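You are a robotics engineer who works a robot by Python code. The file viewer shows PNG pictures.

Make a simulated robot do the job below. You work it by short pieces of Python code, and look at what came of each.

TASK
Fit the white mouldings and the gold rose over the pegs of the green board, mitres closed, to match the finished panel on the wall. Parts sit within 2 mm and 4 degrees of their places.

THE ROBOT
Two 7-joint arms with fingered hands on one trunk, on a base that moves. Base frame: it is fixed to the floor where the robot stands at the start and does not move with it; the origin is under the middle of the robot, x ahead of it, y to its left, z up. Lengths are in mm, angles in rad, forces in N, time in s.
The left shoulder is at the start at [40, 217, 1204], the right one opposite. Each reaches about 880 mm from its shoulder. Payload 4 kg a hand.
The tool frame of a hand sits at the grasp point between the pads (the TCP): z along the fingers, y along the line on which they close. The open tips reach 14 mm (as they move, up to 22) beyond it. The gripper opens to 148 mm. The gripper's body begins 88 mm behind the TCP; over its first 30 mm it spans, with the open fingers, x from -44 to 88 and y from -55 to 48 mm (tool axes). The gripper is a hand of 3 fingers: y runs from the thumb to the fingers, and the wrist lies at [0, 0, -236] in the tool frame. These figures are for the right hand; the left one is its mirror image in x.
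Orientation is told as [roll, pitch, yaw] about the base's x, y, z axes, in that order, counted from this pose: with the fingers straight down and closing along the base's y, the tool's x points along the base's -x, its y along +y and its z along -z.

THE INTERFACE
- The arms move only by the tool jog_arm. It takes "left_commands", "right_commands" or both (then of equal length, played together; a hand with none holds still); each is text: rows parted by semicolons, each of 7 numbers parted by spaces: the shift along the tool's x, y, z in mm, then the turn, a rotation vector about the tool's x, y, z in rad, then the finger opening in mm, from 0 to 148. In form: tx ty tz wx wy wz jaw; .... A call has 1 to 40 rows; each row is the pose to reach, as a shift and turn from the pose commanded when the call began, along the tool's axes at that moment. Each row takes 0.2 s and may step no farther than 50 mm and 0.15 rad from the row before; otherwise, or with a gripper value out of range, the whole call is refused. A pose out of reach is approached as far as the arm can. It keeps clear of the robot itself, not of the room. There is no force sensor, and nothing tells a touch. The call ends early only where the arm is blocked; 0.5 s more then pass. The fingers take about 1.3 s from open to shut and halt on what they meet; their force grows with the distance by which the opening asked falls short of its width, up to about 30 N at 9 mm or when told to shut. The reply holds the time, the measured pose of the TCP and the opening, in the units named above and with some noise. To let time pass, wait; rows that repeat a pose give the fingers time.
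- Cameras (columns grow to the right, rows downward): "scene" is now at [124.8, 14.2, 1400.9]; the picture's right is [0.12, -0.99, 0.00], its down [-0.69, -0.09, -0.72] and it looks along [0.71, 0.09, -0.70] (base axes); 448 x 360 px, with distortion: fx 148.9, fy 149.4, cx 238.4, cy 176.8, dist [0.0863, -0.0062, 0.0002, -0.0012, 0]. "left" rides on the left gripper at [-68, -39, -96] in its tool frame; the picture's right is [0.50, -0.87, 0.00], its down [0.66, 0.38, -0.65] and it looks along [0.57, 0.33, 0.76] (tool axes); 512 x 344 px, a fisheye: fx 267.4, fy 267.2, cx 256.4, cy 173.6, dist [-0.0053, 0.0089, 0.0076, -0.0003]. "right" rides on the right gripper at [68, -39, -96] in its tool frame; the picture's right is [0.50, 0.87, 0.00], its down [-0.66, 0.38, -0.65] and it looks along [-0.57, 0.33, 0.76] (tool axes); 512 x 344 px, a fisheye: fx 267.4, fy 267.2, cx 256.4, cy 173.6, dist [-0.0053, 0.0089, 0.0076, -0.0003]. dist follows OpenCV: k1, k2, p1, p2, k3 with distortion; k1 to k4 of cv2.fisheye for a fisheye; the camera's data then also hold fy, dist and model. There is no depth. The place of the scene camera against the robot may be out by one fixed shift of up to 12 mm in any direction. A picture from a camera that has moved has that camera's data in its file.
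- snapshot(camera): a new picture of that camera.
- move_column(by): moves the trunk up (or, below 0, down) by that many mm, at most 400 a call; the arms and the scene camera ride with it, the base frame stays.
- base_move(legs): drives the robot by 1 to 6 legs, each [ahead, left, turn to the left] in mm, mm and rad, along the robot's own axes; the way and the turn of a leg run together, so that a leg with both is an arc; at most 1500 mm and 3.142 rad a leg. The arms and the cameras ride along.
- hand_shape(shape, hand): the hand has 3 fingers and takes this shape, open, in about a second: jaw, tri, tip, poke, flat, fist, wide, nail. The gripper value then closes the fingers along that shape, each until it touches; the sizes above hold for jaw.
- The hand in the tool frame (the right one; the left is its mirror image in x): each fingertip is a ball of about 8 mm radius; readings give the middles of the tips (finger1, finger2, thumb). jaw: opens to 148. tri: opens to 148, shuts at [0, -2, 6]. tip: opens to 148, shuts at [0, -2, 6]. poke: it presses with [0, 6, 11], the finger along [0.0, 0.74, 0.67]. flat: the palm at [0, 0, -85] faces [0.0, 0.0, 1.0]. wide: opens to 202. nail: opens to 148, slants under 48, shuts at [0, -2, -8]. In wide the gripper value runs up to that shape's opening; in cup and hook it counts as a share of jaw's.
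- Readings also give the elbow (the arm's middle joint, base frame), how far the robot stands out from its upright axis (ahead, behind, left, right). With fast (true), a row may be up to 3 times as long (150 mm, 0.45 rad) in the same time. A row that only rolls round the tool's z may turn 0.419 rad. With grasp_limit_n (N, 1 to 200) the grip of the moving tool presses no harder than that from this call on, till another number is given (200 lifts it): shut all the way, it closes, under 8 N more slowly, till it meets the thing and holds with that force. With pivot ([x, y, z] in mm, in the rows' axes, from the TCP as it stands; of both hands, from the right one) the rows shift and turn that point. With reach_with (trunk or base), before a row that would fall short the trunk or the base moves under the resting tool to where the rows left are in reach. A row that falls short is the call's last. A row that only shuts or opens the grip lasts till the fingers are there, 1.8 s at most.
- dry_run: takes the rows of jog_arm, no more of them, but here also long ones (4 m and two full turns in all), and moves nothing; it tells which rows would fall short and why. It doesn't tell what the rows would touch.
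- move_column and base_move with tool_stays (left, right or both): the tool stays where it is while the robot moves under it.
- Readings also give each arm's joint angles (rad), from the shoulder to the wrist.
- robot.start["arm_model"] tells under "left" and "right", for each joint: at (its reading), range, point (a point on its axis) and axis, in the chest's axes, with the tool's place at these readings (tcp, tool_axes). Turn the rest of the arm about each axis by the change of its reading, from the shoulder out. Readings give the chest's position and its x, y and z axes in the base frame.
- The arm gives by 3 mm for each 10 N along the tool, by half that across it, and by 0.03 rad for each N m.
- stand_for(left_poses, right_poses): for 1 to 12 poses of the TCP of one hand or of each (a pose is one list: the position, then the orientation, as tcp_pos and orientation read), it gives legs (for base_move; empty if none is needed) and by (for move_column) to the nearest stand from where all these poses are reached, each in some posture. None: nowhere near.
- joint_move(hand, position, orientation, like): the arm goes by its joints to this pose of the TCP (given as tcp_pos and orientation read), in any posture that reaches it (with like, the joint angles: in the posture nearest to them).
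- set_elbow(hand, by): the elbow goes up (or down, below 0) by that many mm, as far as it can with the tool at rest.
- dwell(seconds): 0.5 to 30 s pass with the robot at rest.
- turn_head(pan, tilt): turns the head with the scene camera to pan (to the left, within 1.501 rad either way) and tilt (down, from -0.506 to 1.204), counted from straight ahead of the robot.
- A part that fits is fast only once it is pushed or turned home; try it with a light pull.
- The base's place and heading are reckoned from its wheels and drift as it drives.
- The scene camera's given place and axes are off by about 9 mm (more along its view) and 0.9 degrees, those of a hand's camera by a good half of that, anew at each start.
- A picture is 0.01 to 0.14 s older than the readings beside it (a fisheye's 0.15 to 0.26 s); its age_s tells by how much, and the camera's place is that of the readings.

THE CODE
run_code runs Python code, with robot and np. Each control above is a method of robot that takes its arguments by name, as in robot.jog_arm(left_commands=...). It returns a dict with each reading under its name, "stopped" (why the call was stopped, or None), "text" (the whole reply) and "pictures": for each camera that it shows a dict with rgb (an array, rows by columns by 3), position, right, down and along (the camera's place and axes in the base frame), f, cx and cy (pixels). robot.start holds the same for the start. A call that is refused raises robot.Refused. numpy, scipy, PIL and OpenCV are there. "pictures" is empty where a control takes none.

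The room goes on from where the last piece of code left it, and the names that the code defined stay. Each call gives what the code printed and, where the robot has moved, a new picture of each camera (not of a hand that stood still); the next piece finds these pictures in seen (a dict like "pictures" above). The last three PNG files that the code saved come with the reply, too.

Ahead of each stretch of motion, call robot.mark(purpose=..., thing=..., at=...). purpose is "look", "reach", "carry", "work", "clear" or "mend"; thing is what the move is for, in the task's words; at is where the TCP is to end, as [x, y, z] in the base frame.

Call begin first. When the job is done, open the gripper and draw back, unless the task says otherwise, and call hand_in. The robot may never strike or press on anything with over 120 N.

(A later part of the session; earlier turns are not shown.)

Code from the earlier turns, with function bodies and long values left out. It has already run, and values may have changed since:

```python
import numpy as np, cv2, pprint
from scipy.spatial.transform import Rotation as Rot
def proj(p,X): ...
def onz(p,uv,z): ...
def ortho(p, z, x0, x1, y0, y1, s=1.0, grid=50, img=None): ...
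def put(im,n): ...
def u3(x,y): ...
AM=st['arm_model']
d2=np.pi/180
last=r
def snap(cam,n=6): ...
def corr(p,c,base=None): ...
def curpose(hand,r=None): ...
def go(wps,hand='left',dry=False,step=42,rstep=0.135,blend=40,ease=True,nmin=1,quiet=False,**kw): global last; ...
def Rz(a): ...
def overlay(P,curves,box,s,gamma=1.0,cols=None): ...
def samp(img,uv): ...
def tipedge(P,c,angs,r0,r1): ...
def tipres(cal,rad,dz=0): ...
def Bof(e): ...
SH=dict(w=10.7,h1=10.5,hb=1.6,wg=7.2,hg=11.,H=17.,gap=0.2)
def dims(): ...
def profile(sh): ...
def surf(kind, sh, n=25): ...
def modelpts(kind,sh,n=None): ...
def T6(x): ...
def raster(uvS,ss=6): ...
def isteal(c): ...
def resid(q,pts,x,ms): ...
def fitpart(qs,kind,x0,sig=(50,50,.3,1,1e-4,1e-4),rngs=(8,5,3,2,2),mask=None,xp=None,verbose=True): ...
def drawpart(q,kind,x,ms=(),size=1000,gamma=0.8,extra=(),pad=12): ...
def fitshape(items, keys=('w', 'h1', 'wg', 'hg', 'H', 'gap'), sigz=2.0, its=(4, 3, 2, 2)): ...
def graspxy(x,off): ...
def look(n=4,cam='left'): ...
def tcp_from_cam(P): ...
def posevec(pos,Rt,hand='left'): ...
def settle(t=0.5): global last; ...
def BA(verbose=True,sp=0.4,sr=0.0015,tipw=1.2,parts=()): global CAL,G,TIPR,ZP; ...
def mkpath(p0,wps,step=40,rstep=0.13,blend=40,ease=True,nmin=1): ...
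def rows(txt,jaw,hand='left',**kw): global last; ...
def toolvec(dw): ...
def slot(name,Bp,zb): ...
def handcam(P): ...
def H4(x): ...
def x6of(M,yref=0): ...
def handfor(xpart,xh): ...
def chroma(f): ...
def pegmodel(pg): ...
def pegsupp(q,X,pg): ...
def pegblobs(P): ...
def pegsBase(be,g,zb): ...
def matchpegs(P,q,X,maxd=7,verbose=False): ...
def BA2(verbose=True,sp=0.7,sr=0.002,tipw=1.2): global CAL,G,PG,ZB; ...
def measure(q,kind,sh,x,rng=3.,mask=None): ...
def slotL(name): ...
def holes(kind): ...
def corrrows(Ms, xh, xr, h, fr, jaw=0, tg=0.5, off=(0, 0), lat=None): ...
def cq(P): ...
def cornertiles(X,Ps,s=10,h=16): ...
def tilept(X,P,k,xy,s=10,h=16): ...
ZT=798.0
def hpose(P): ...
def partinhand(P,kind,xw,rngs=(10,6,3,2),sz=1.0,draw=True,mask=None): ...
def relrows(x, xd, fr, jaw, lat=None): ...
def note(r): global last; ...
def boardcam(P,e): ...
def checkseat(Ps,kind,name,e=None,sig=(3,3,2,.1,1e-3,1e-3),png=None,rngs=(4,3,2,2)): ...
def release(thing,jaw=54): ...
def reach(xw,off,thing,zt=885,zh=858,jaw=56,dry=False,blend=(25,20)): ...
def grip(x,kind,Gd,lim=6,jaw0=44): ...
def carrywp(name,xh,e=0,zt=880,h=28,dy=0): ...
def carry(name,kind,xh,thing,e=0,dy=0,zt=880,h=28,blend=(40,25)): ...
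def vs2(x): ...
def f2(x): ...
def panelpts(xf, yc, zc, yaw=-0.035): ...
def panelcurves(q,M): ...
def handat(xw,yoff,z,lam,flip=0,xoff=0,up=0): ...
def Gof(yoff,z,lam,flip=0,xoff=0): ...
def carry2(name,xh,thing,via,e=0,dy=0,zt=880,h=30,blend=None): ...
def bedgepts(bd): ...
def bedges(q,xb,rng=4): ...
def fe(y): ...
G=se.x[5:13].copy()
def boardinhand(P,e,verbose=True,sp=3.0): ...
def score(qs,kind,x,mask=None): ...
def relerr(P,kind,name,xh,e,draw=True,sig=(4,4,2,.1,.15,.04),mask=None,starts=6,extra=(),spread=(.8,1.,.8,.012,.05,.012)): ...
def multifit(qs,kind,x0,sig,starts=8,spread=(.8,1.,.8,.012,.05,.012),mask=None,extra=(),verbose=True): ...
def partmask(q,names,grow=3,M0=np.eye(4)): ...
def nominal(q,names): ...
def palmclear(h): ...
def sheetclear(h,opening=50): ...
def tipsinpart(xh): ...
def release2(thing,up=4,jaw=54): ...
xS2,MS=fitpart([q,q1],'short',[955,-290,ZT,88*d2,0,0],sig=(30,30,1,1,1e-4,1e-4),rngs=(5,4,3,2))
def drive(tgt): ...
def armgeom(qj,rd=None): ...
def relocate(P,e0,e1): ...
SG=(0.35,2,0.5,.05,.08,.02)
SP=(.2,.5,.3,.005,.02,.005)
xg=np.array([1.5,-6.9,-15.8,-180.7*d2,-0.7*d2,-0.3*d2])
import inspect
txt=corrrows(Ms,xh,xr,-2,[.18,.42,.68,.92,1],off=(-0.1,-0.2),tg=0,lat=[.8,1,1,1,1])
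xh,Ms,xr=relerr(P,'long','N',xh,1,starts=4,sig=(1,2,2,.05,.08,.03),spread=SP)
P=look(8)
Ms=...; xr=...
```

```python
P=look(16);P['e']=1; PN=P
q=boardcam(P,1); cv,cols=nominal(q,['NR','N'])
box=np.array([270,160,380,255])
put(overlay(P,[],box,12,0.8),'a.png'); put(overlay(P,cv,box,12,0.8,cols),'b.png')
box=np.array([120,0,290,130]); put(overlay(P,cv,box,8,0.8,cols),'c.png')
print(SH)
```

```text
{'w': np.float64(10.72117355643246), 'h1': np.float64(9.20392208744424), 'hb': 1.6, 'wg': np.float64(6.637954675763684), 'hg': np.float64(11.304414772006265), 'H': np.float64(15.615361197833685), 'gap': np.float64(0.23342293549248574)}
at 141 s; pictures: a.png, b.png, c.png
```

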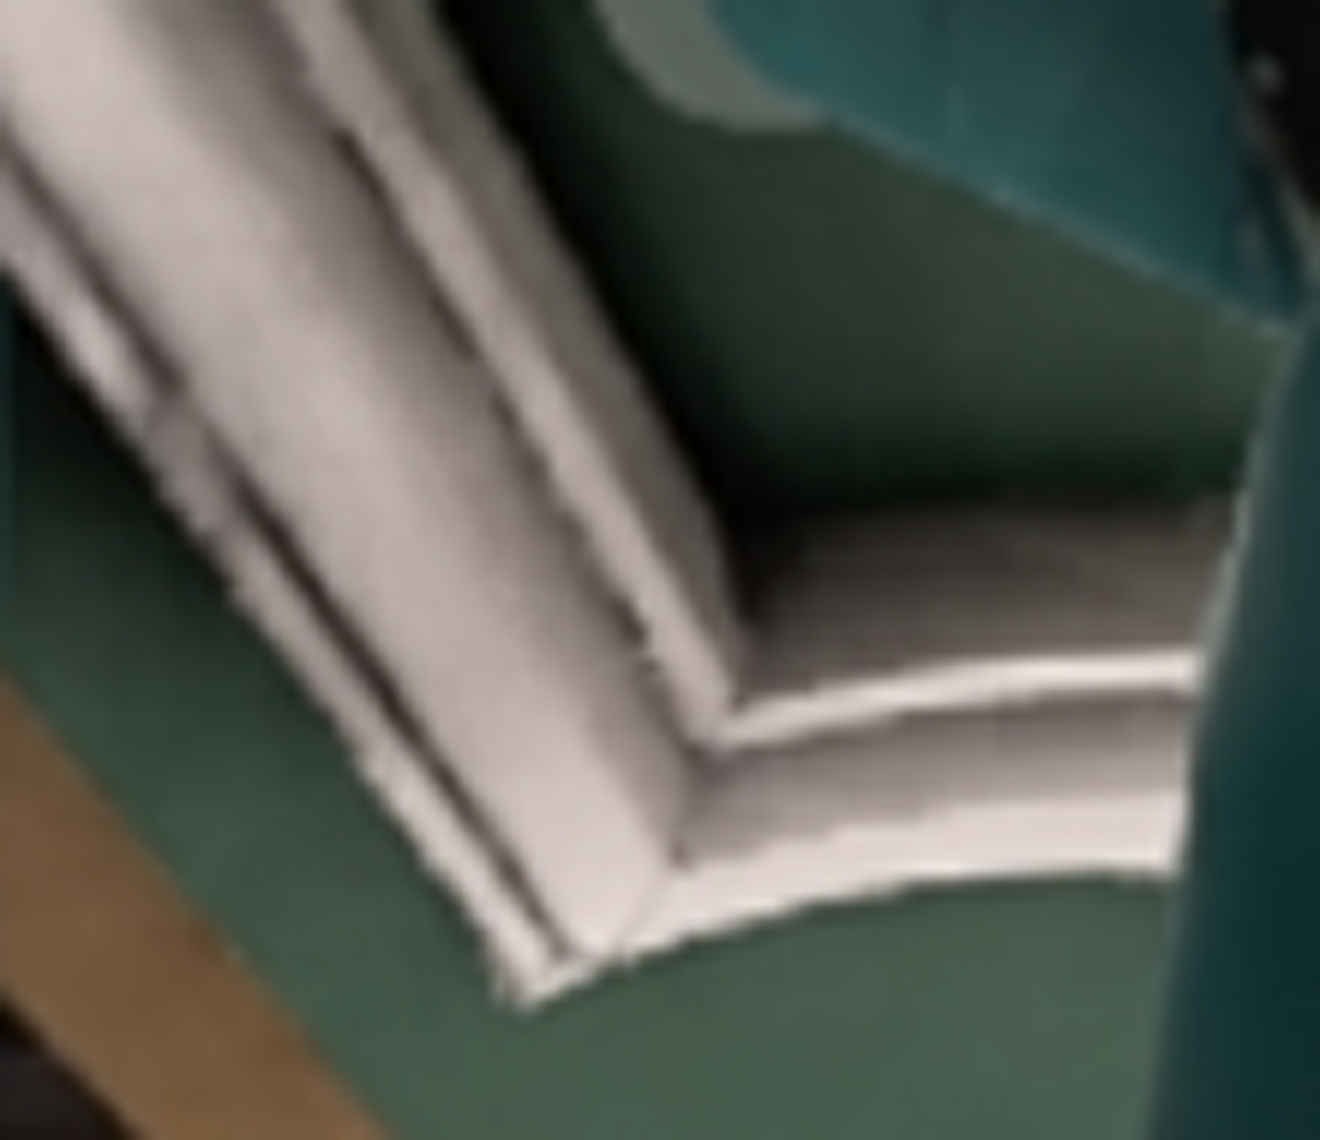

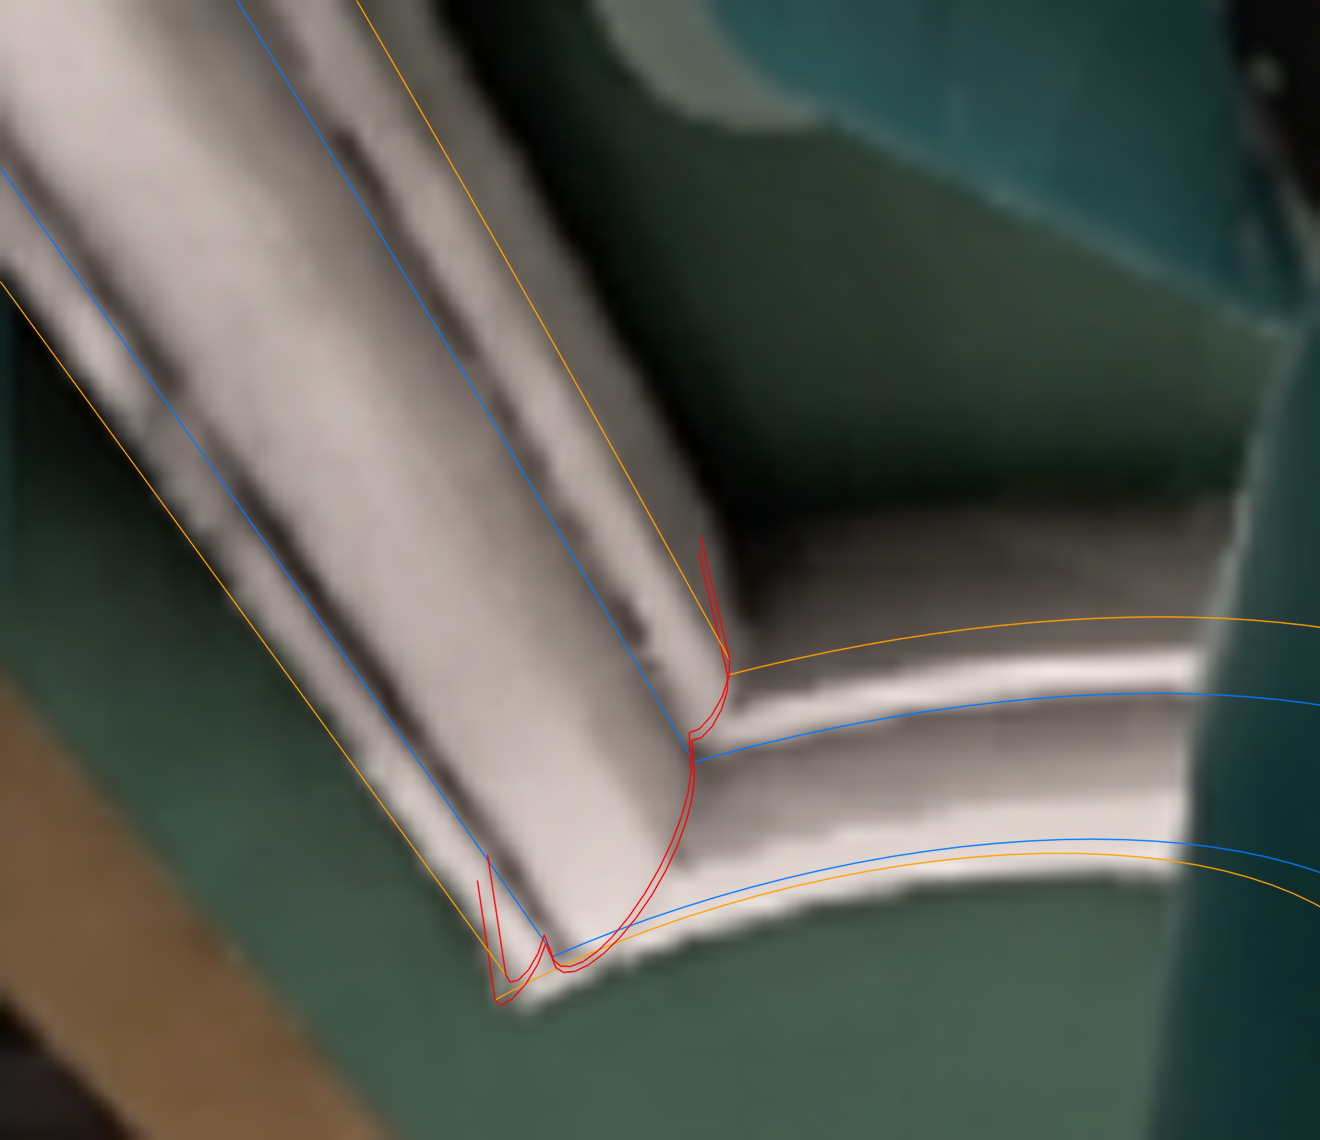

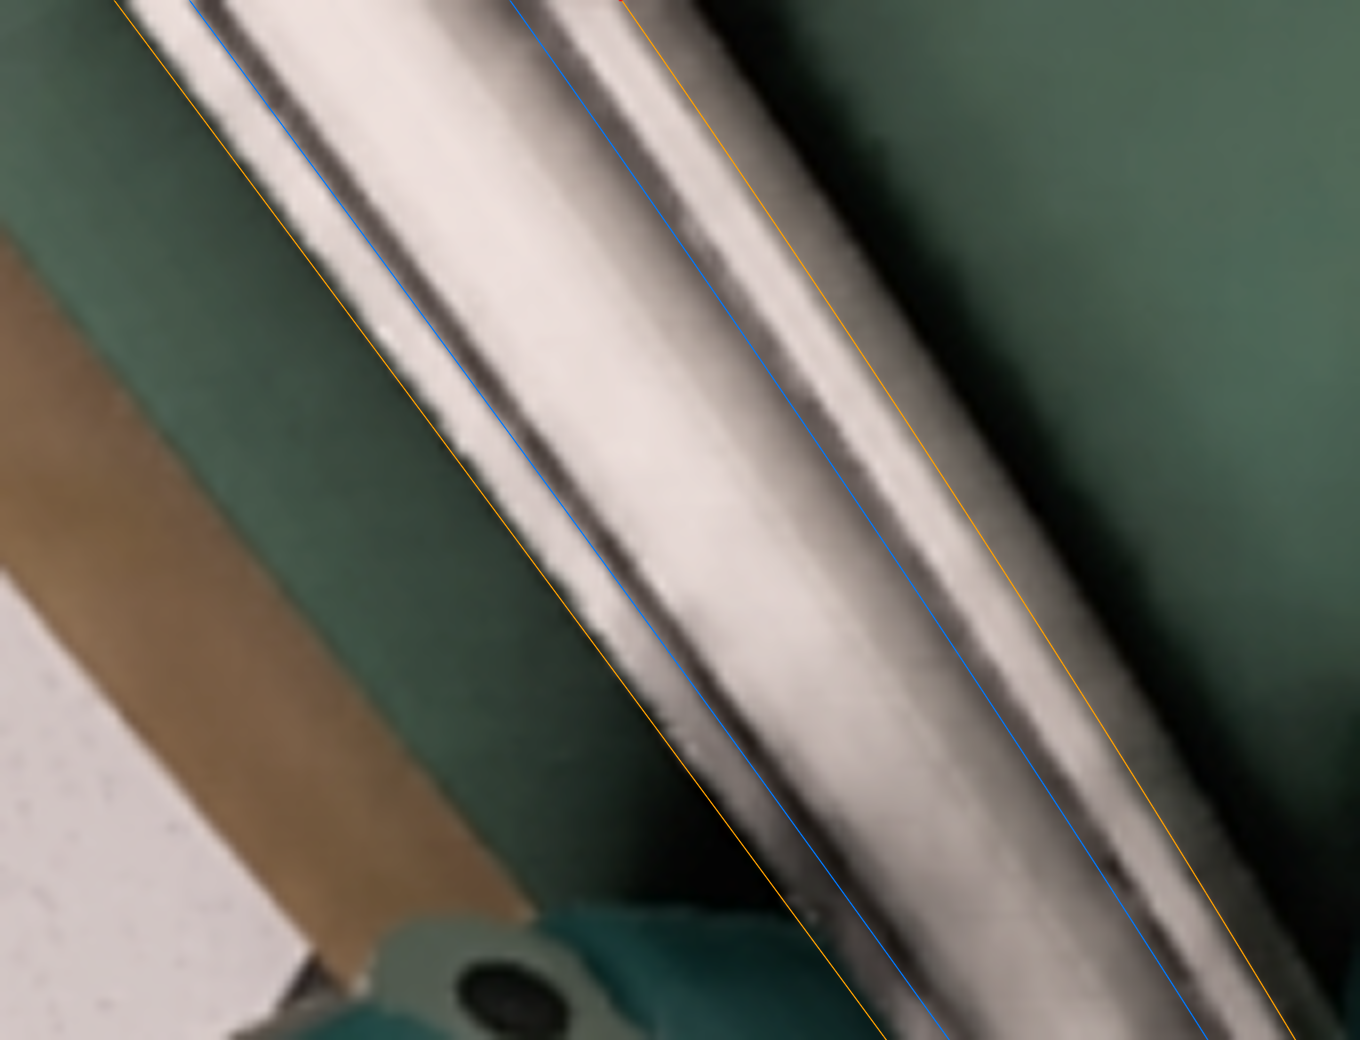

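```python
print(G); S,_=modelpts('short',SH); print(S[0,[0,-1]],S[-1,[0,-1]])
b=np.array(last['robot x, y, heading'])
def hyp(w,bh,dz=0):
    w=np.array(w,float).copy(); dth=b[2]-bh[2]; R=np.array([[np.cos(dth),-np.sin(dth)],[np.sin(dth),np.cos(dth)]])
    w[:2]=b[:2]+R@(w[:2]-bh[:2]); w[3]+=dth; w[4:6]=R@w[4:6]; w[2]-=dz; return w
for lam in (0,3):
    hg=handat(xS2,-8,17.5,lam*d2,np.pi); print(hg.round(3))
    for by in (-400,-460,-540):
      for dz in (0,-70):
        bh=np.array([178,by,-0.701]); 
        wps=[[523,476,900,1.6,0,0,54],np.r_[hyp([720,-292,935,4.67,0,0],bh,dz),70],np.r_[hyp(hg+[-60,0,70,0,0,0],bh,dz),70],np.r_[hyp(hg,bh,dz),70]]
        print(lam,by,dz,end=' '); go(wps,dry=True,step=48,rstep=0.149,ease=None)
```

```text
[134.423  97.51   54.717  17.883  87.809  74.76  111.757  50.978]
[[-34.646  10.721   0.   ]
 [ 34.646  10.721   0.   ]] [[-56.088 -10.721   0.   ]
 [ 56.088 -10.721   0.   ]]
[ 951.947 -291.5    815.484    4.672    0.       0.   ]
0 -400 0 27 left hand would fall short: row 25, 26, 27 (row 25: joint 1 at its end (1 is at the shoulder); short by 23.0 mm and 0.0 rad; another posture of the arm reaches the last pose; with reach_with the robot looks for a place from which the rows are in reach)
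left fingertips at the last pose, as now bent (base frame): [[961.0, 208.0, 811.0], [963.0, 259.0, 812.0], [913.0, 235.0, 811.0]]
0 -400 -70 27 left hand would fall short: row 26, 27 (row 26: joint 1, 5 at its end (1 is at the shoulder); short by 17.0 mm and 0.0 rad; another posture of the arm reaches the last pose; with reach_with the robot looks for a place from which the rows are in reach)
left fingertips at the last pose, as now bent (base frame): [[961.0, 208.0, 881.0], [963.0, 259.0, 882.0], [913.0, 235.0, 881.0]]
0 -460 0 27 every row is in reach
left fingertips at the last pose, as now bent (base frame): [[961.0, 268.0, 811.0], [963.0, 319.0, 812.0], [913.0, 295.0, 810.0]]
0 -460 -70 27 every row is in reach
left fingertips at the last pose, as now bent (base frame): [[960.0, 269.0, 881.0], [962.0, 319.0, 882.0], [912.0, 295.0, 880.0]]
0 -540 0 27 left hand would fall short: row 27 (row 27: the arm is stretched; short by 8.0 mm and 0.0 rad; the last pose is in reach with the trunk moved by -50.0 mm; with reach_with the robot looks for a place from which the rows are in reach)
left fingertips at the last pose, as now bent (base frame): [[961.0, 348.0, 810.0], [962.0, 399.0, 811.0], [912.0, 375.0, 810.0]]
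0 -540 -70 27 left hand would fall short: row 26, 27 (row 26: joint 1 at its end (1 is at the shoulder); short by 6.0 mm and 0.0 rad; another posture of the arm reaches the last pose; with reach_with the robot looks for a place from which the rows are in reach)
left fingertips at the last pose, as now bent (base frame): [[960.0, 348.0, 880.0], [962.0, 399.0, 881.0], [912.0, 375.0, 880.0]]
[ 951.947 -291.5    815.484    4.672   -0.002   -0.052]
3 -400 0 27 left hand would fall short: row 25, 26, 27 (row 25: joint 1 at its end (1 is at the shoulder); short by 18.0 mm and 0.0 rad; another posture of the arm reaches the last pose; with reach_with the robot looks for a place from which the rows are in reach)
left fingertips at the last pose, as now bent (base frame): [[961.0, 208.0, 812.0], [963.0, 259.0, 813.0], [913.0, 235.0, 809.0]]
3 -400 -70 27 left hand would fall short: row 26, 27 (row 26: joint 1, 5 at its end (1 is at the shoulder); short by 8.0 mm and 0.0 rad; another posture of the arm reaches the last pose; with reach_with the robot looks for a place from which the rows are in reach)
left fingertips at the last pose, as now bent (base frame): [[961.0, 208.0, 882.0], [963.0, 259.0, 883.0], [913.0, 235.0, 879.0]]
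3 -460 0 27 every row is in reach
left fingertips at the last pose, as now bent (base frame): [[961.0, 268.0, 812.0], [963.0, 319.0, 812.0], [913.0, 295.0, 809.0]]
3 -460 -70 27 every row is in reach
left fingertips at the last pose, as now bent (base frame): [[961.0, 269.0, 882.0], [963.0, 319.0, 882.0], [913.0, 295.0, 879.0]]
3 -540 0 27 every row is in reach
left fingertips at the last pose, as now bent (base frame): [[961.0, 348.0, 811.0], [963.0, 399.0, 812.0], [913.0, 375.0, 808.0]]
3 -540 -70 27 left hand would fall short: row 27 (row 27: joint 1 at its end (1 is at the shoulder); short by 44.0 mm and 0.0 rad; another posture of the arm reaches the last pose; with reach_with the robot looks for a place from which the rows are in reach)
left fingertips at the last pose, as now bent (base frame): [[961.0, 348.0, 881.0], [962.0, 399.0, 882.0], [913.0, 375.0, 878.0]]
at 141 s; pictures: scene
```

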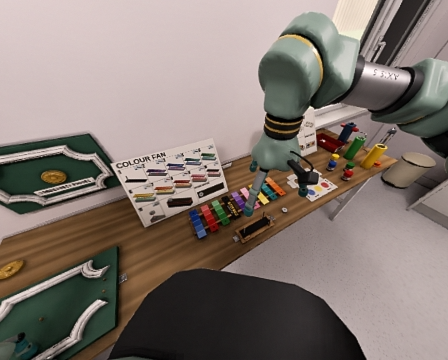

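```python
import io,contextlib,time
def dryok(wps,**kw):
    with contextlib.redirect_stdout(io.StringIO()):
        r=go(wps,dry=True,step=48,rstep=0.149,ease=None,**kw)
    return 'every row' in r['text'], r['text']
t0=time.time()
hg=handat(xS2,-8,17.5,2*d2,np.pi)
for th in (-0.5,-0.7):
  for dz in (0,-40):
    out=[]
    for by in (-420,-460,-500,-540):
        bh=np.array([180,by,th]); m=-99
        for ex in (-10,0,10,20,30):
            h_=hg+[ex,0,0,0,0,0]
            wps=[[523,476,900,1.6,0,0,54],np.r_[hyp([720,-292,935,4.67,0,0],bh,dz),70],np.r_[hyp(h_+[-30,0,70,0,0,0],bh,dz),70],np.r_[hyp(h_,bh,dz),70]]
            ok,tx=dryok(wps)
            if not ok: break
            m=ex
        out.append((by,m,tx[tx.find('(row')+9:][:22] if not ok else ''))
    print(th,dz,out)
print(time.time()-t0)
```

```text
-0.5 0 [(-420, -99, 'joint 1, 2 at its end '), (-460, -99, 'joint 1 at its end (1 '), (-500, -99, 'joint 1 at its end (1 '), (-540, -99, 'joint 1 at its end (1 ')]
-0.5 -40 [(-420, -99, 'joint 1, 2 at its end '), (-460, -99, 'joint 1, 2, 5 at its e'), (-500, -99, 'joint 1, 5 at its end '), (-540, -10, 'joint 1, 5 at its end ')]
-0.7 0 [(-420, -99, 'joint 1 at its end (1 '), (-460, 10, 'the arm is stretched; '), (-500, 10, 'the arm is stretched; '), (-540, 0, 'the arm is stretched; ')]
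-0.7 -40 [(-420, -99, 'joint 1, 5 at its end '), (-460, 20, 'the arm is stretched; '), (-500, 20, 'the arm is stretched; '), (-540, 10, 'the arm is stretched; ')]
24.445319414138794
at 141 s; pictures: scene
```

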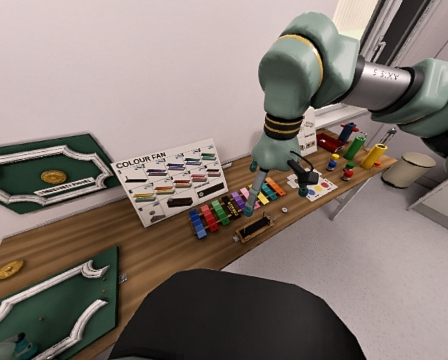

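```python
bh=np.array([182,-495,-0.73])
c=curpose('left')
pre=hyp([745,-292,940,4.67,0,0],bh); print(pre)
wps=[[c[0]+2,c[1],c[2]+45,c[3],0,0,54],np.r_[pre,80]]
hg=handat(xS2,-8,17.5,2*d2,np.pi)+[8,0,0,0,0,0]
print(dryok(wps+[np.r_[hyp(hg+[-30,0,70,0,0,0],bh),80],np.r_[hyp(hg,bh),80]]))
d=go(wps,dry=True,blend=30,rstep=0.145,ease=([0.3,0.7],[0.65,0.3,0.08,0.02]))
if 'every row' in d['text']:
    robot.mark(purpose='reach',thing='short white moulding',at=[952,-292,816])
    go(wps,blend=30,rstep=0.145,ease=([0.3,0.7],[0.65,0.3,0.08,0.02]),grasp_limit_n=200)
    P=look(8);P['e']=1; PD=P
```

```text
[729.852 342.877 940.      4.705   0.      0.   ]
(True, 'every row is in reach\nleft fingertips at the last pose, as now bent (base frame): [[959.0, 326.0, 811.0], [960.0, 377.0, 812.0], [910.0, 352.0, 809.0]]')
27 every row is in reach
left fingertips at the last pose, as now bent (base frame): [[744.0, 319.0, 934.0], [744.0, 370.0, 935.0], [695.0, 345.0, 934.0]]
rows 27 stopped None pose [728.7   344.    939.8     4.696  -0.004   0.004] err [-1.152  1.123 -0.2   -0.009 -0.004  0.004] w 78.9 
 tips [[-41.7, 23.3, 4.7], [41.3, 24.2, 4.5], [0.0, -47.4, 5.8]] q [-0.428, 2.082, -0.522, 2.004, 1.908, -0.586, 1.124] elbow [623.0, 450.3, 1417.8] chest [179.4, 115.0, 1277.2]
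at 147 s; pictures: scene, left
```

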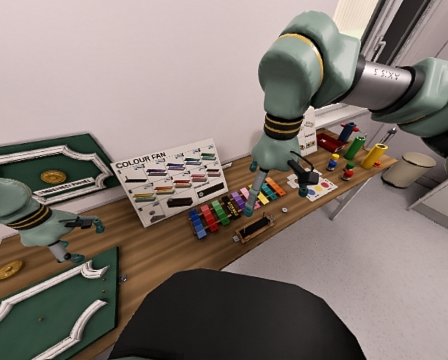

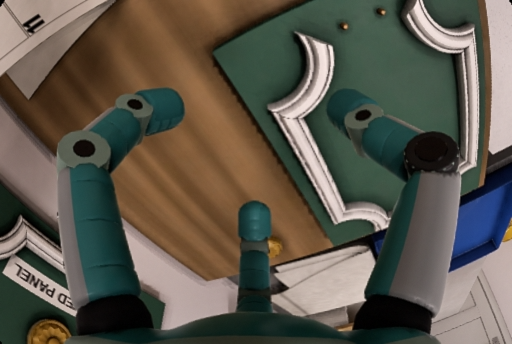

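```python
q=boardcam(PD,1); cv,cols=nominal(q,['NR','FR','N','F','FL','NL','L'])
put(overlay(PD,cv,np.array([250,0,512,250]),4,0.8,cols),'a.png')
robot.mark(purpose='reach',thing='short white moulding',at=[952,-292,816])
r=drive(bh)
P=look(12);P['e']=2; PE=P
PEs=snap('scene',8)
put(overlay(P,[],np.array([0,0,512,344]),3,0.8),'b.png'); put(overlay(PEs,[],np.array([0,0,448,360]),3,0.9),'c.png')
```

```text
stopped None pose [ 746.8   -288.9    940.3      4.675   -0.002    0.001] w 78.9 base [185.6, -500.8, -0.727] chest [190.2, -501.2, 1277.2]
at 152 s; pictures: scene, right, left, a.png, b.png, c.png
```

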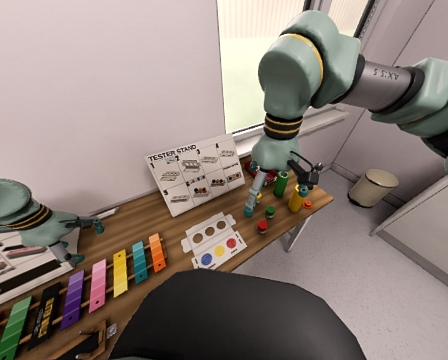

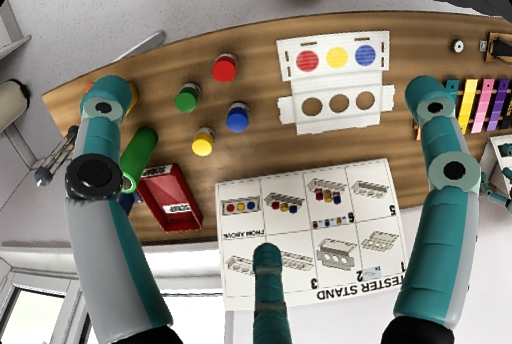

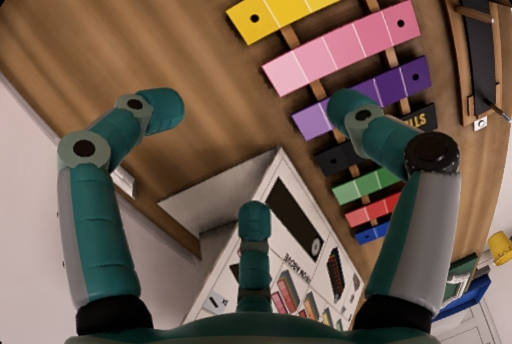

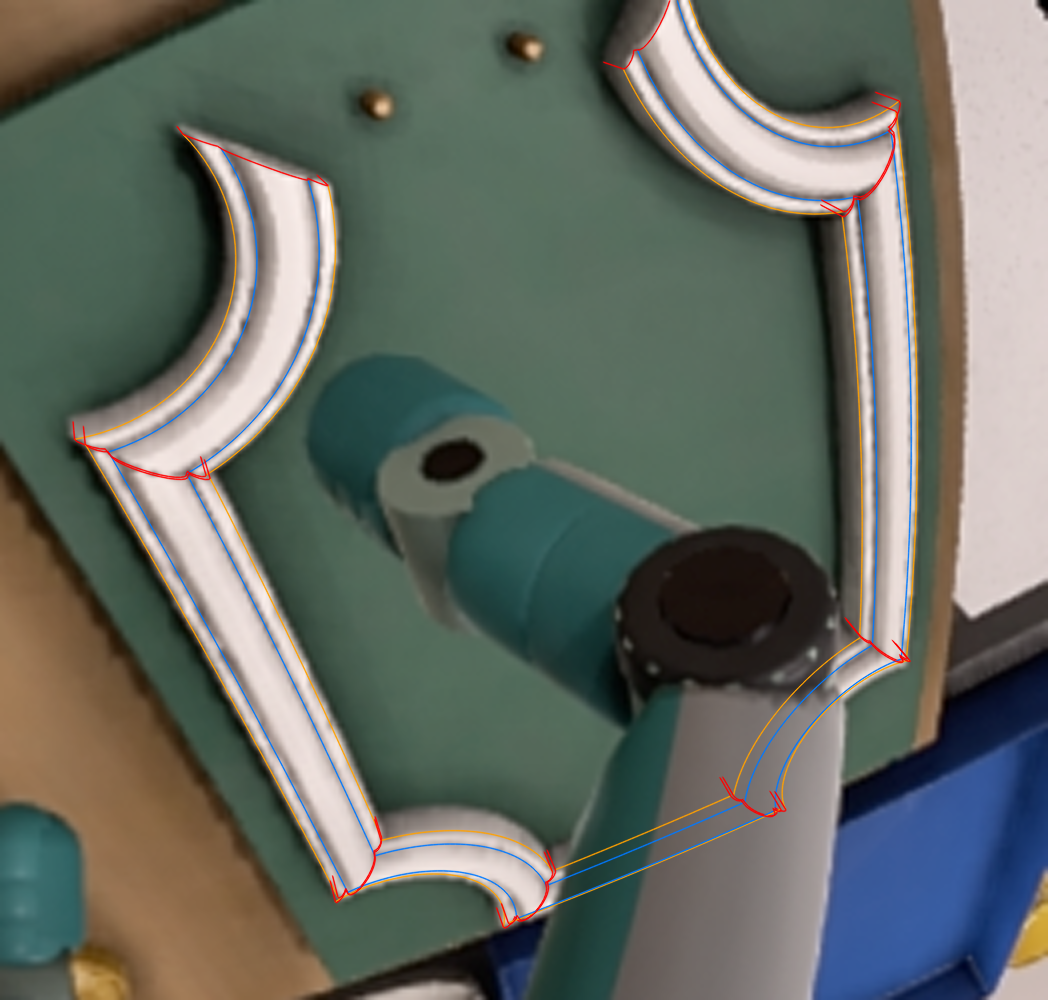

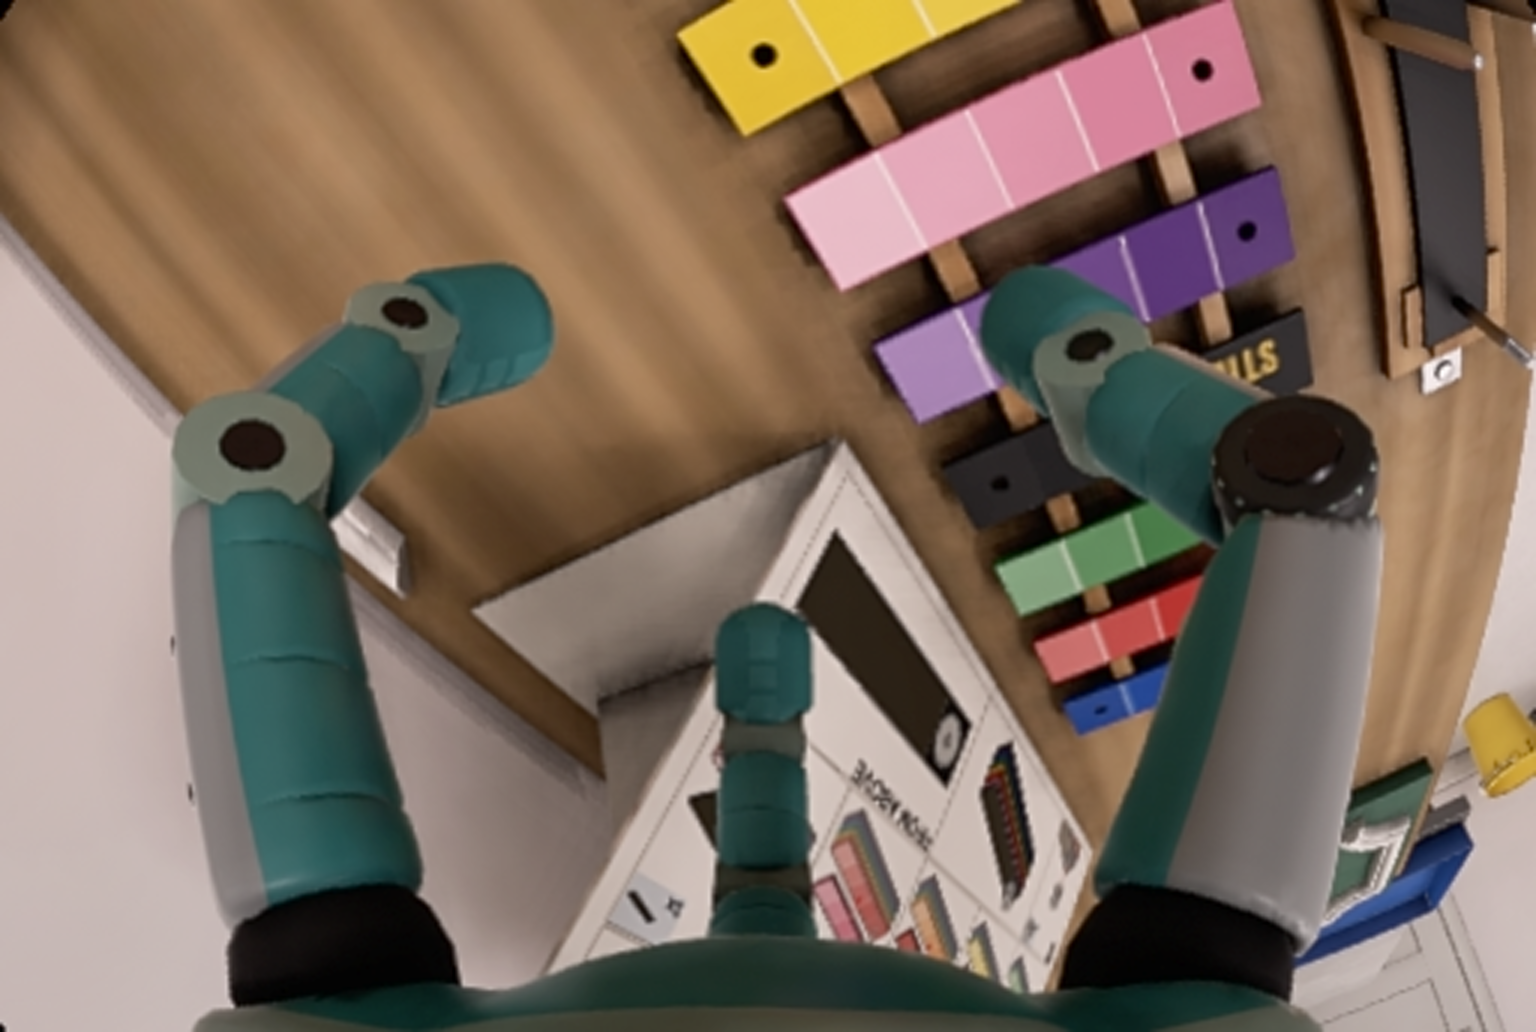

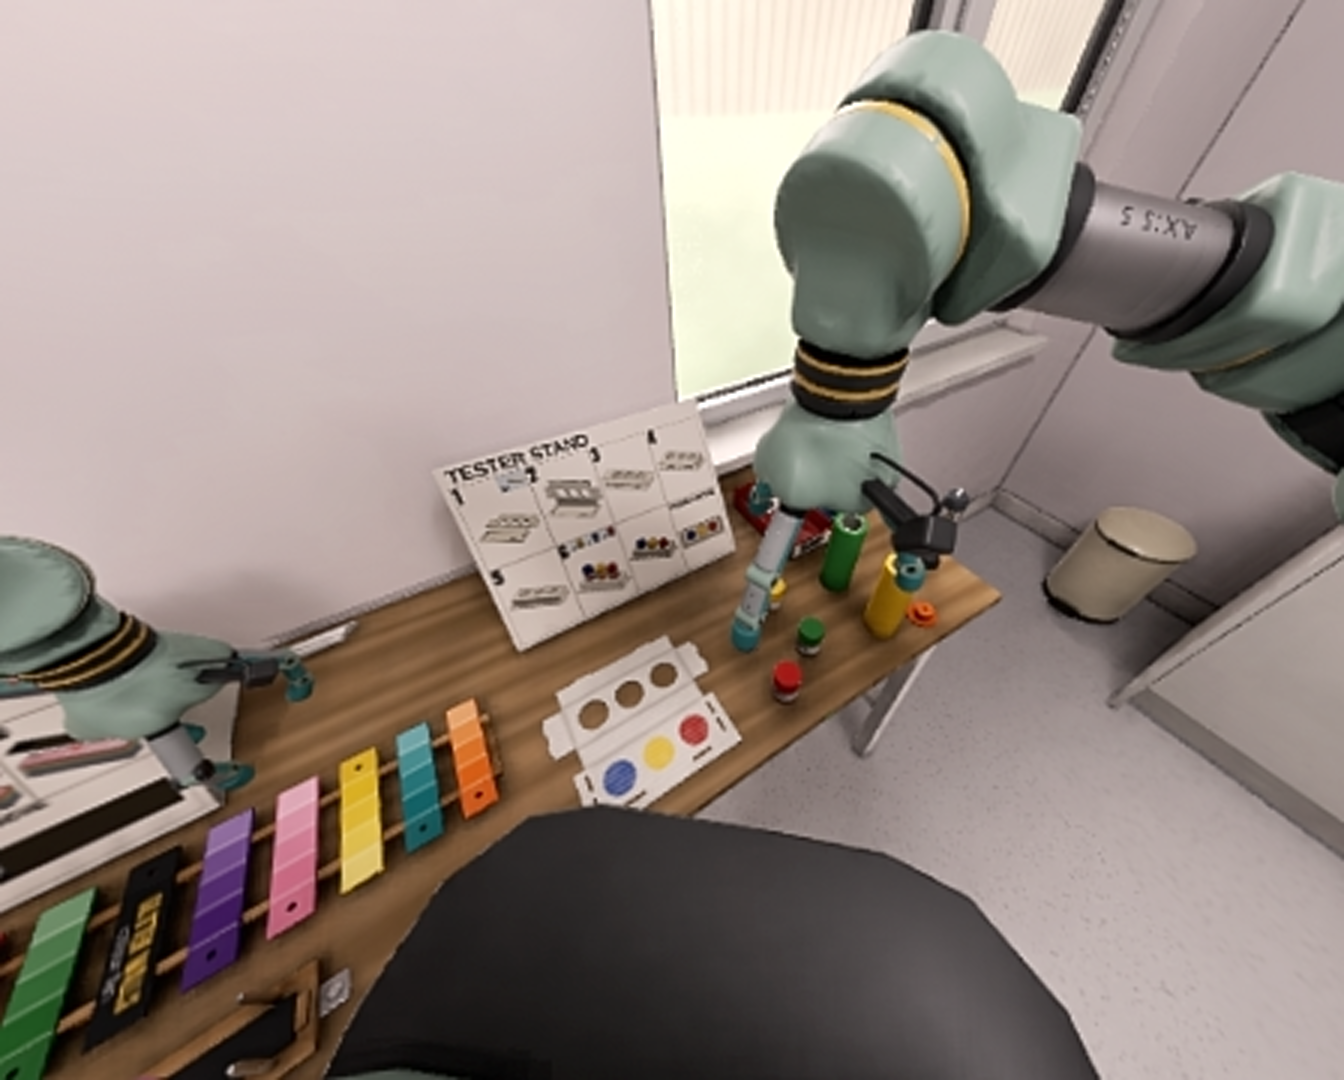

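```python
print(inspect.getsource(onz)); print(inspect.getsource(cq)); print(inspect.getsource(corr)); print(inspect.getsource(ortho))
q=cq(PE)
for nm,uv in dict(postercorner=(842,441),cheekrear=(472,609),cheekfar=(598,712),S2outer=(405,597),S2inner=(411,560),edge1=(0,216),edge2=(172,420),edge3=(420,633),edge4=(600,778)).items():
    print(nm,onz(q,u3(uv) if False else (np.array(uv)+.5)/3-.5,ZT).round(1))
put(overlay(PE,[],np.array([90,130,230,290]),8,0.8),'a.png')
put(overlay(PE,[],np.array([0,50,100,170]),8,0.8),'b.png')
```

```text
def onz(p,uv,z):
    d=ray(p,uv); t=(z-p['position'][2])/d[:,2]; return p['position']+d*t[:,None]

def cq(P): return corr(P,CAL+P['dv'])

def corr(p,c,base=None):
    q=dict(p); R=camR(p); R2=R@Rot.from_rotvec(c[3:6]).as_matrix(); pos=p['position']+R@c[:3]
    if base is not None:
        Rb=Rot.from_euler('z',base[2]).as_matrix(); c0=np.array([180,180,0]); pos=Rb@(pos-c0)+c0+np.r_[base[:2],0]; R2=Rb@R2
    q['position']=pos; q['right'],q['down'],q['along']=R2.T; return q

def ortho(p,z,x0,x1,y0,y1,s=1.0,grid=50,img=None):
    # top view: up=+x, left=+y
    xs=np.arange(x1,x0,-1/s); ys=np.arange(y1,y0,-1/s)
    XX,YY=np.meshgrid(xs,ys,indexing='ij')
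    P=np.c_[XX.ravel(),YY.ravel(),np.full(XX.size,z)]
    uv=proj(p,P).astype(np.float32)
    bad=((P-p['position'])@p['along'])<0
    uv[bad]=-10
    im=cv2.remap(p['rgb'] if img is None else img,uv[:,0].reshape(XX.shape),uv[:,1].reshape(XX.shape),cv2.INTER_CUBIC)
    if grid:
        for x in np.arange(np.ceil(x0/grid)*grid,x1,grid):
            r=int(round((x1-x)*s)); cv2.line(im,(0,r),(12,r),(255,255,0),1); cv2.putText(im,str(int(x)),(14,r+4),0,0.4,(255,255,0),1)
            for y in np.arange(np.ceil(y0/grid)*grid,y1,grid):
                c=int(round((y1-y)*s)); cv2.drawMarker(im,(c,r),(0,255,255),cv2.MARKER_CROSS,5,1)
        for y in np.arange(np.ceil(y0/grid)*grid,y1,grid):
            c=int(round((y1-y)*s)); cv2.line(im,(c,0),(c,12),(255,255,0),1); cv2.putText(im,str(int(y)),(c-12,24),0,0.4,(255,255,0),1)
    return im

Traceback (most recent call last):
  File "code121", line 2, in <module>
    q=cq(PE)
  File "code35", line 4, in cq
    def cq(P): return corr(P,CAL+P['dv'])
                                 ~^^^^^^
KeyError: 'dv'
at 152 s; pictures: none, as the robot has not moved
```

```python
def wcam(P):
    q=handcam(P); M=H4(hpose(P)); q['position']=M[:3,:3]@q['position']+M[:3,3]
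    for k in('right','down','along'): q[k]=M[:3,:3]@q[k]
    return q
q=wcam(PE)
for nm,uv in dict(postercorner=(842,441),cheekrear=(472,609),cheekfar=(598,712),S2outer=(405,597),S2inner=(411,560),edge1=(0,216),edge2=(172,420),edge3=(420,633),edge4=(600,778)).items():
    print(nm,onz(q,((np.array(uv)+.5)/3-.5)[None],ZT).round(1))
put(overlay(PE,[],np.array([90,130,230,290]),8,0.8),'a.png')
put(overlay(PE,[],np.array([0,50,100,170]),8,0.8),'b.png')
put(ortho(q,ZT,750,1050,-450,-100,3),'c.png')
```

```text
postercorner [[ 771.8 -197.1  798. ]]
cheekrear [[ 961.5 -205.6  798. ]]
cheekfar [[ 961.5 -113.7  798. ]]
S2outer [[ 986.1 -229.   798. ]]
S2inner [[ 963.6 -243.6  798. ]]
edge1 [[ 997.1 -488.5  798. ]]
edge2 [[1005.8 -365.8  798. ]]
edge3 [[1000.  -207.6  798. ]]
edge4 [[1006.7  -61.2  798. ]]
at 152 s; pictures: a.png, b.png, c.png
```

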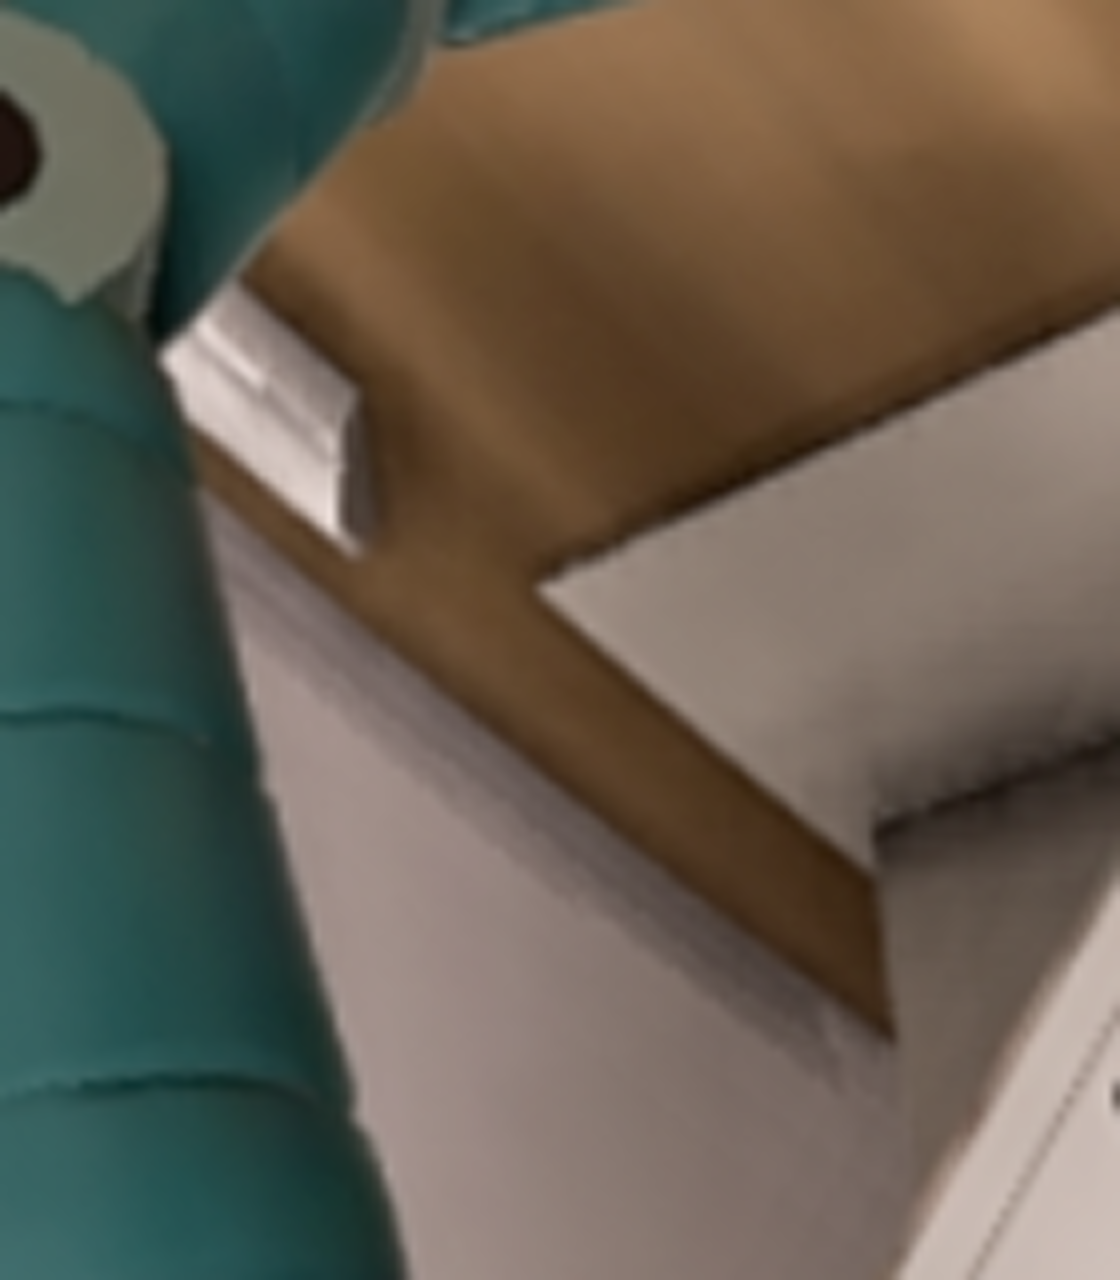

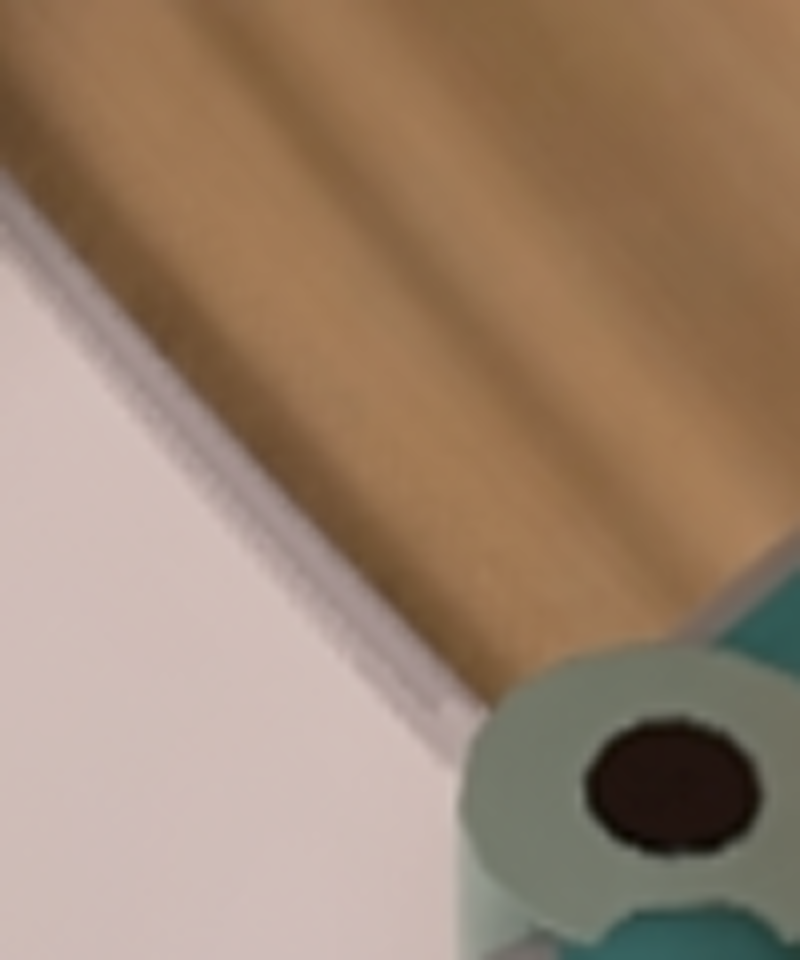

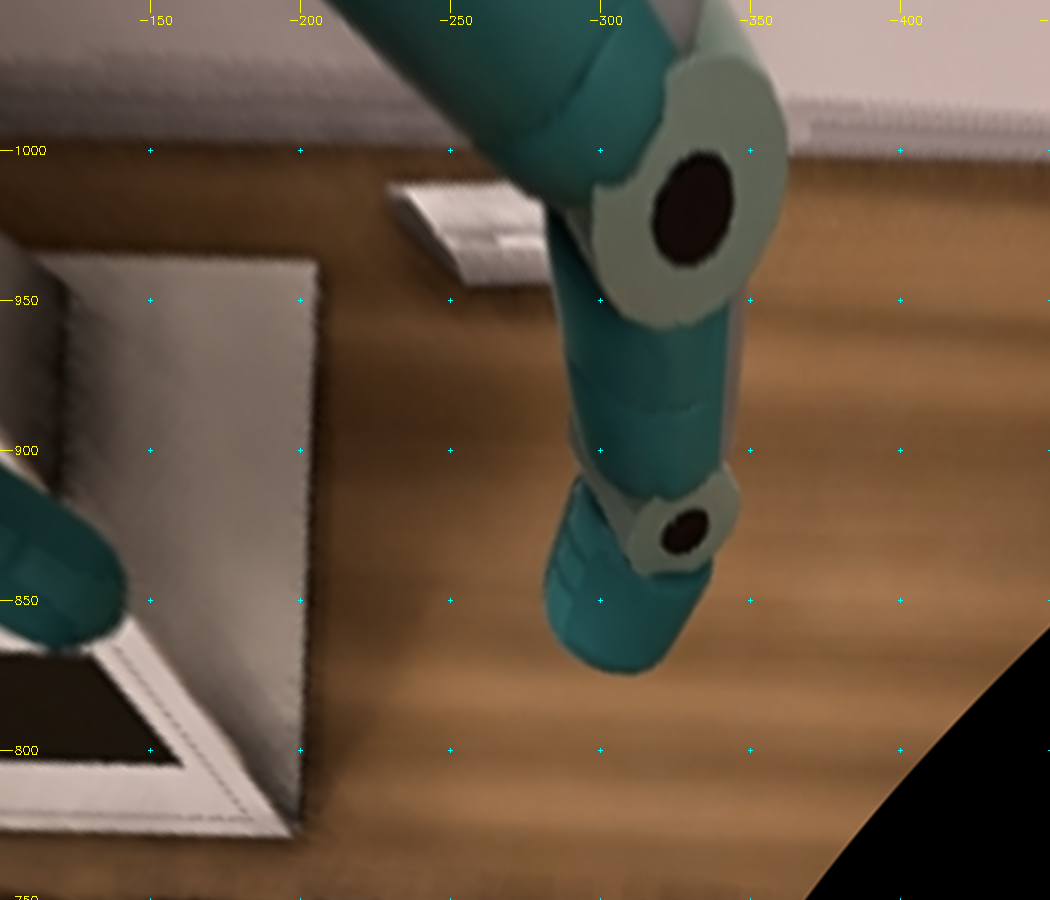

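```python
def armgeomS(qj,side,rd=None):
    rd=rd or last; Rc=np.array(rd['chest axes']).T; tc=np.array(rd['chest position']); m=AM[side]; R=np.eye(3); t=np.zeros(3); pts=[];ax=[]
    for i in range(7):
        a=np.array(m['axis'][i]); a/=np.linalg.norm(a); p=np.array(m['point'][i]); pts.append(Rc@(R@p+t)+tc); ax.append(Rc@R@a)
        Ri=Rot.from_rotvec(a*(qj[i]-m['at'][i])).as_matrix(); t=R@(p-Ri@p)+t; R=R@Ri
    return np.array(pts),np.array(ax)
pts,ax=armgeomS(last['right_joint angles'],'right'); print(pts.round(0),ax.round(2))
pl,al=armgeomS(last['left_joint angles'],'left'); print(pl.round(0),al.round(2),last['left_joint angles'])
w=np.array(last['right_tcp_pos'])+[0,0,236]
cv=[];cols=[]
a6=ax[5]; u=np.cross(a6,[0,0,1]);u/=np.linalg.norm(u); v=np.cross(a6,u); tt=np.linspace(0,2*np.pi,40)[:,None]
for s_,col in((-80,(255,0,0)),(-40,(255,128,0)),(0,(255,255,0)),(40,(0,255,0)),(80,(0,128,255))):
    cv.append(proj(PEs,w+a6*s_+45*(np.cos(tt)*u+np.sin(tt)*v))); cols.append(col)
cv.append(proj(PEs,np.array([w-a6*80,w+a6*80]))); cols.append((255,255,255))
put(overlay(PEs,cv,np.array([200,0,448,200]),4,1,cols),'a.png')
```

```text
[[ 118. -635. 1278.]
 [  71. -687. 1278.]
 [ 125. -781. 1296.]
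 [ 273. -985. 1348.]
 [ 344. -930. 1375.]
 [ 445. -776. 1416.]
 [ 445. -776. 1361.]] [[-0.67 -0.75  0.  ]
 [ 0.13 -0.12 -0.98]
 [ 0.49 -0.86  0.17]
 [-0.35 -0.02  0.94]
 [ 0.54  0.82  0.21]
 [-0.16  0.85 -0.5 ]
 [-0.   -0.   -1.  ]]
[[ 313. -416. 1278.]
 [ 359. -364. 1278.]
 [ 440. -308. 1327.]
 [ 645. -183. 1419.]
 [ 695. -209. 1343.]
 [ 742. -287. 1178.]
 [ 742. -287. 1123.]] [[-0.67 -0.75  0.  ]
 [ 0.68 -0.6  -0.42]
 [-0.73 -0.51 -0.45]
 [-0.29  0.83 -0.47]
 [-0.25  0.41  0.88]
 [-0.8  -0.33  0.5 ]
 [-0.    0.    1.  ]] [-0.431, 2.087, -0.527, 2.009, 1.89, -0.574, 1.145]
at 152 s; pictures: a.png
```

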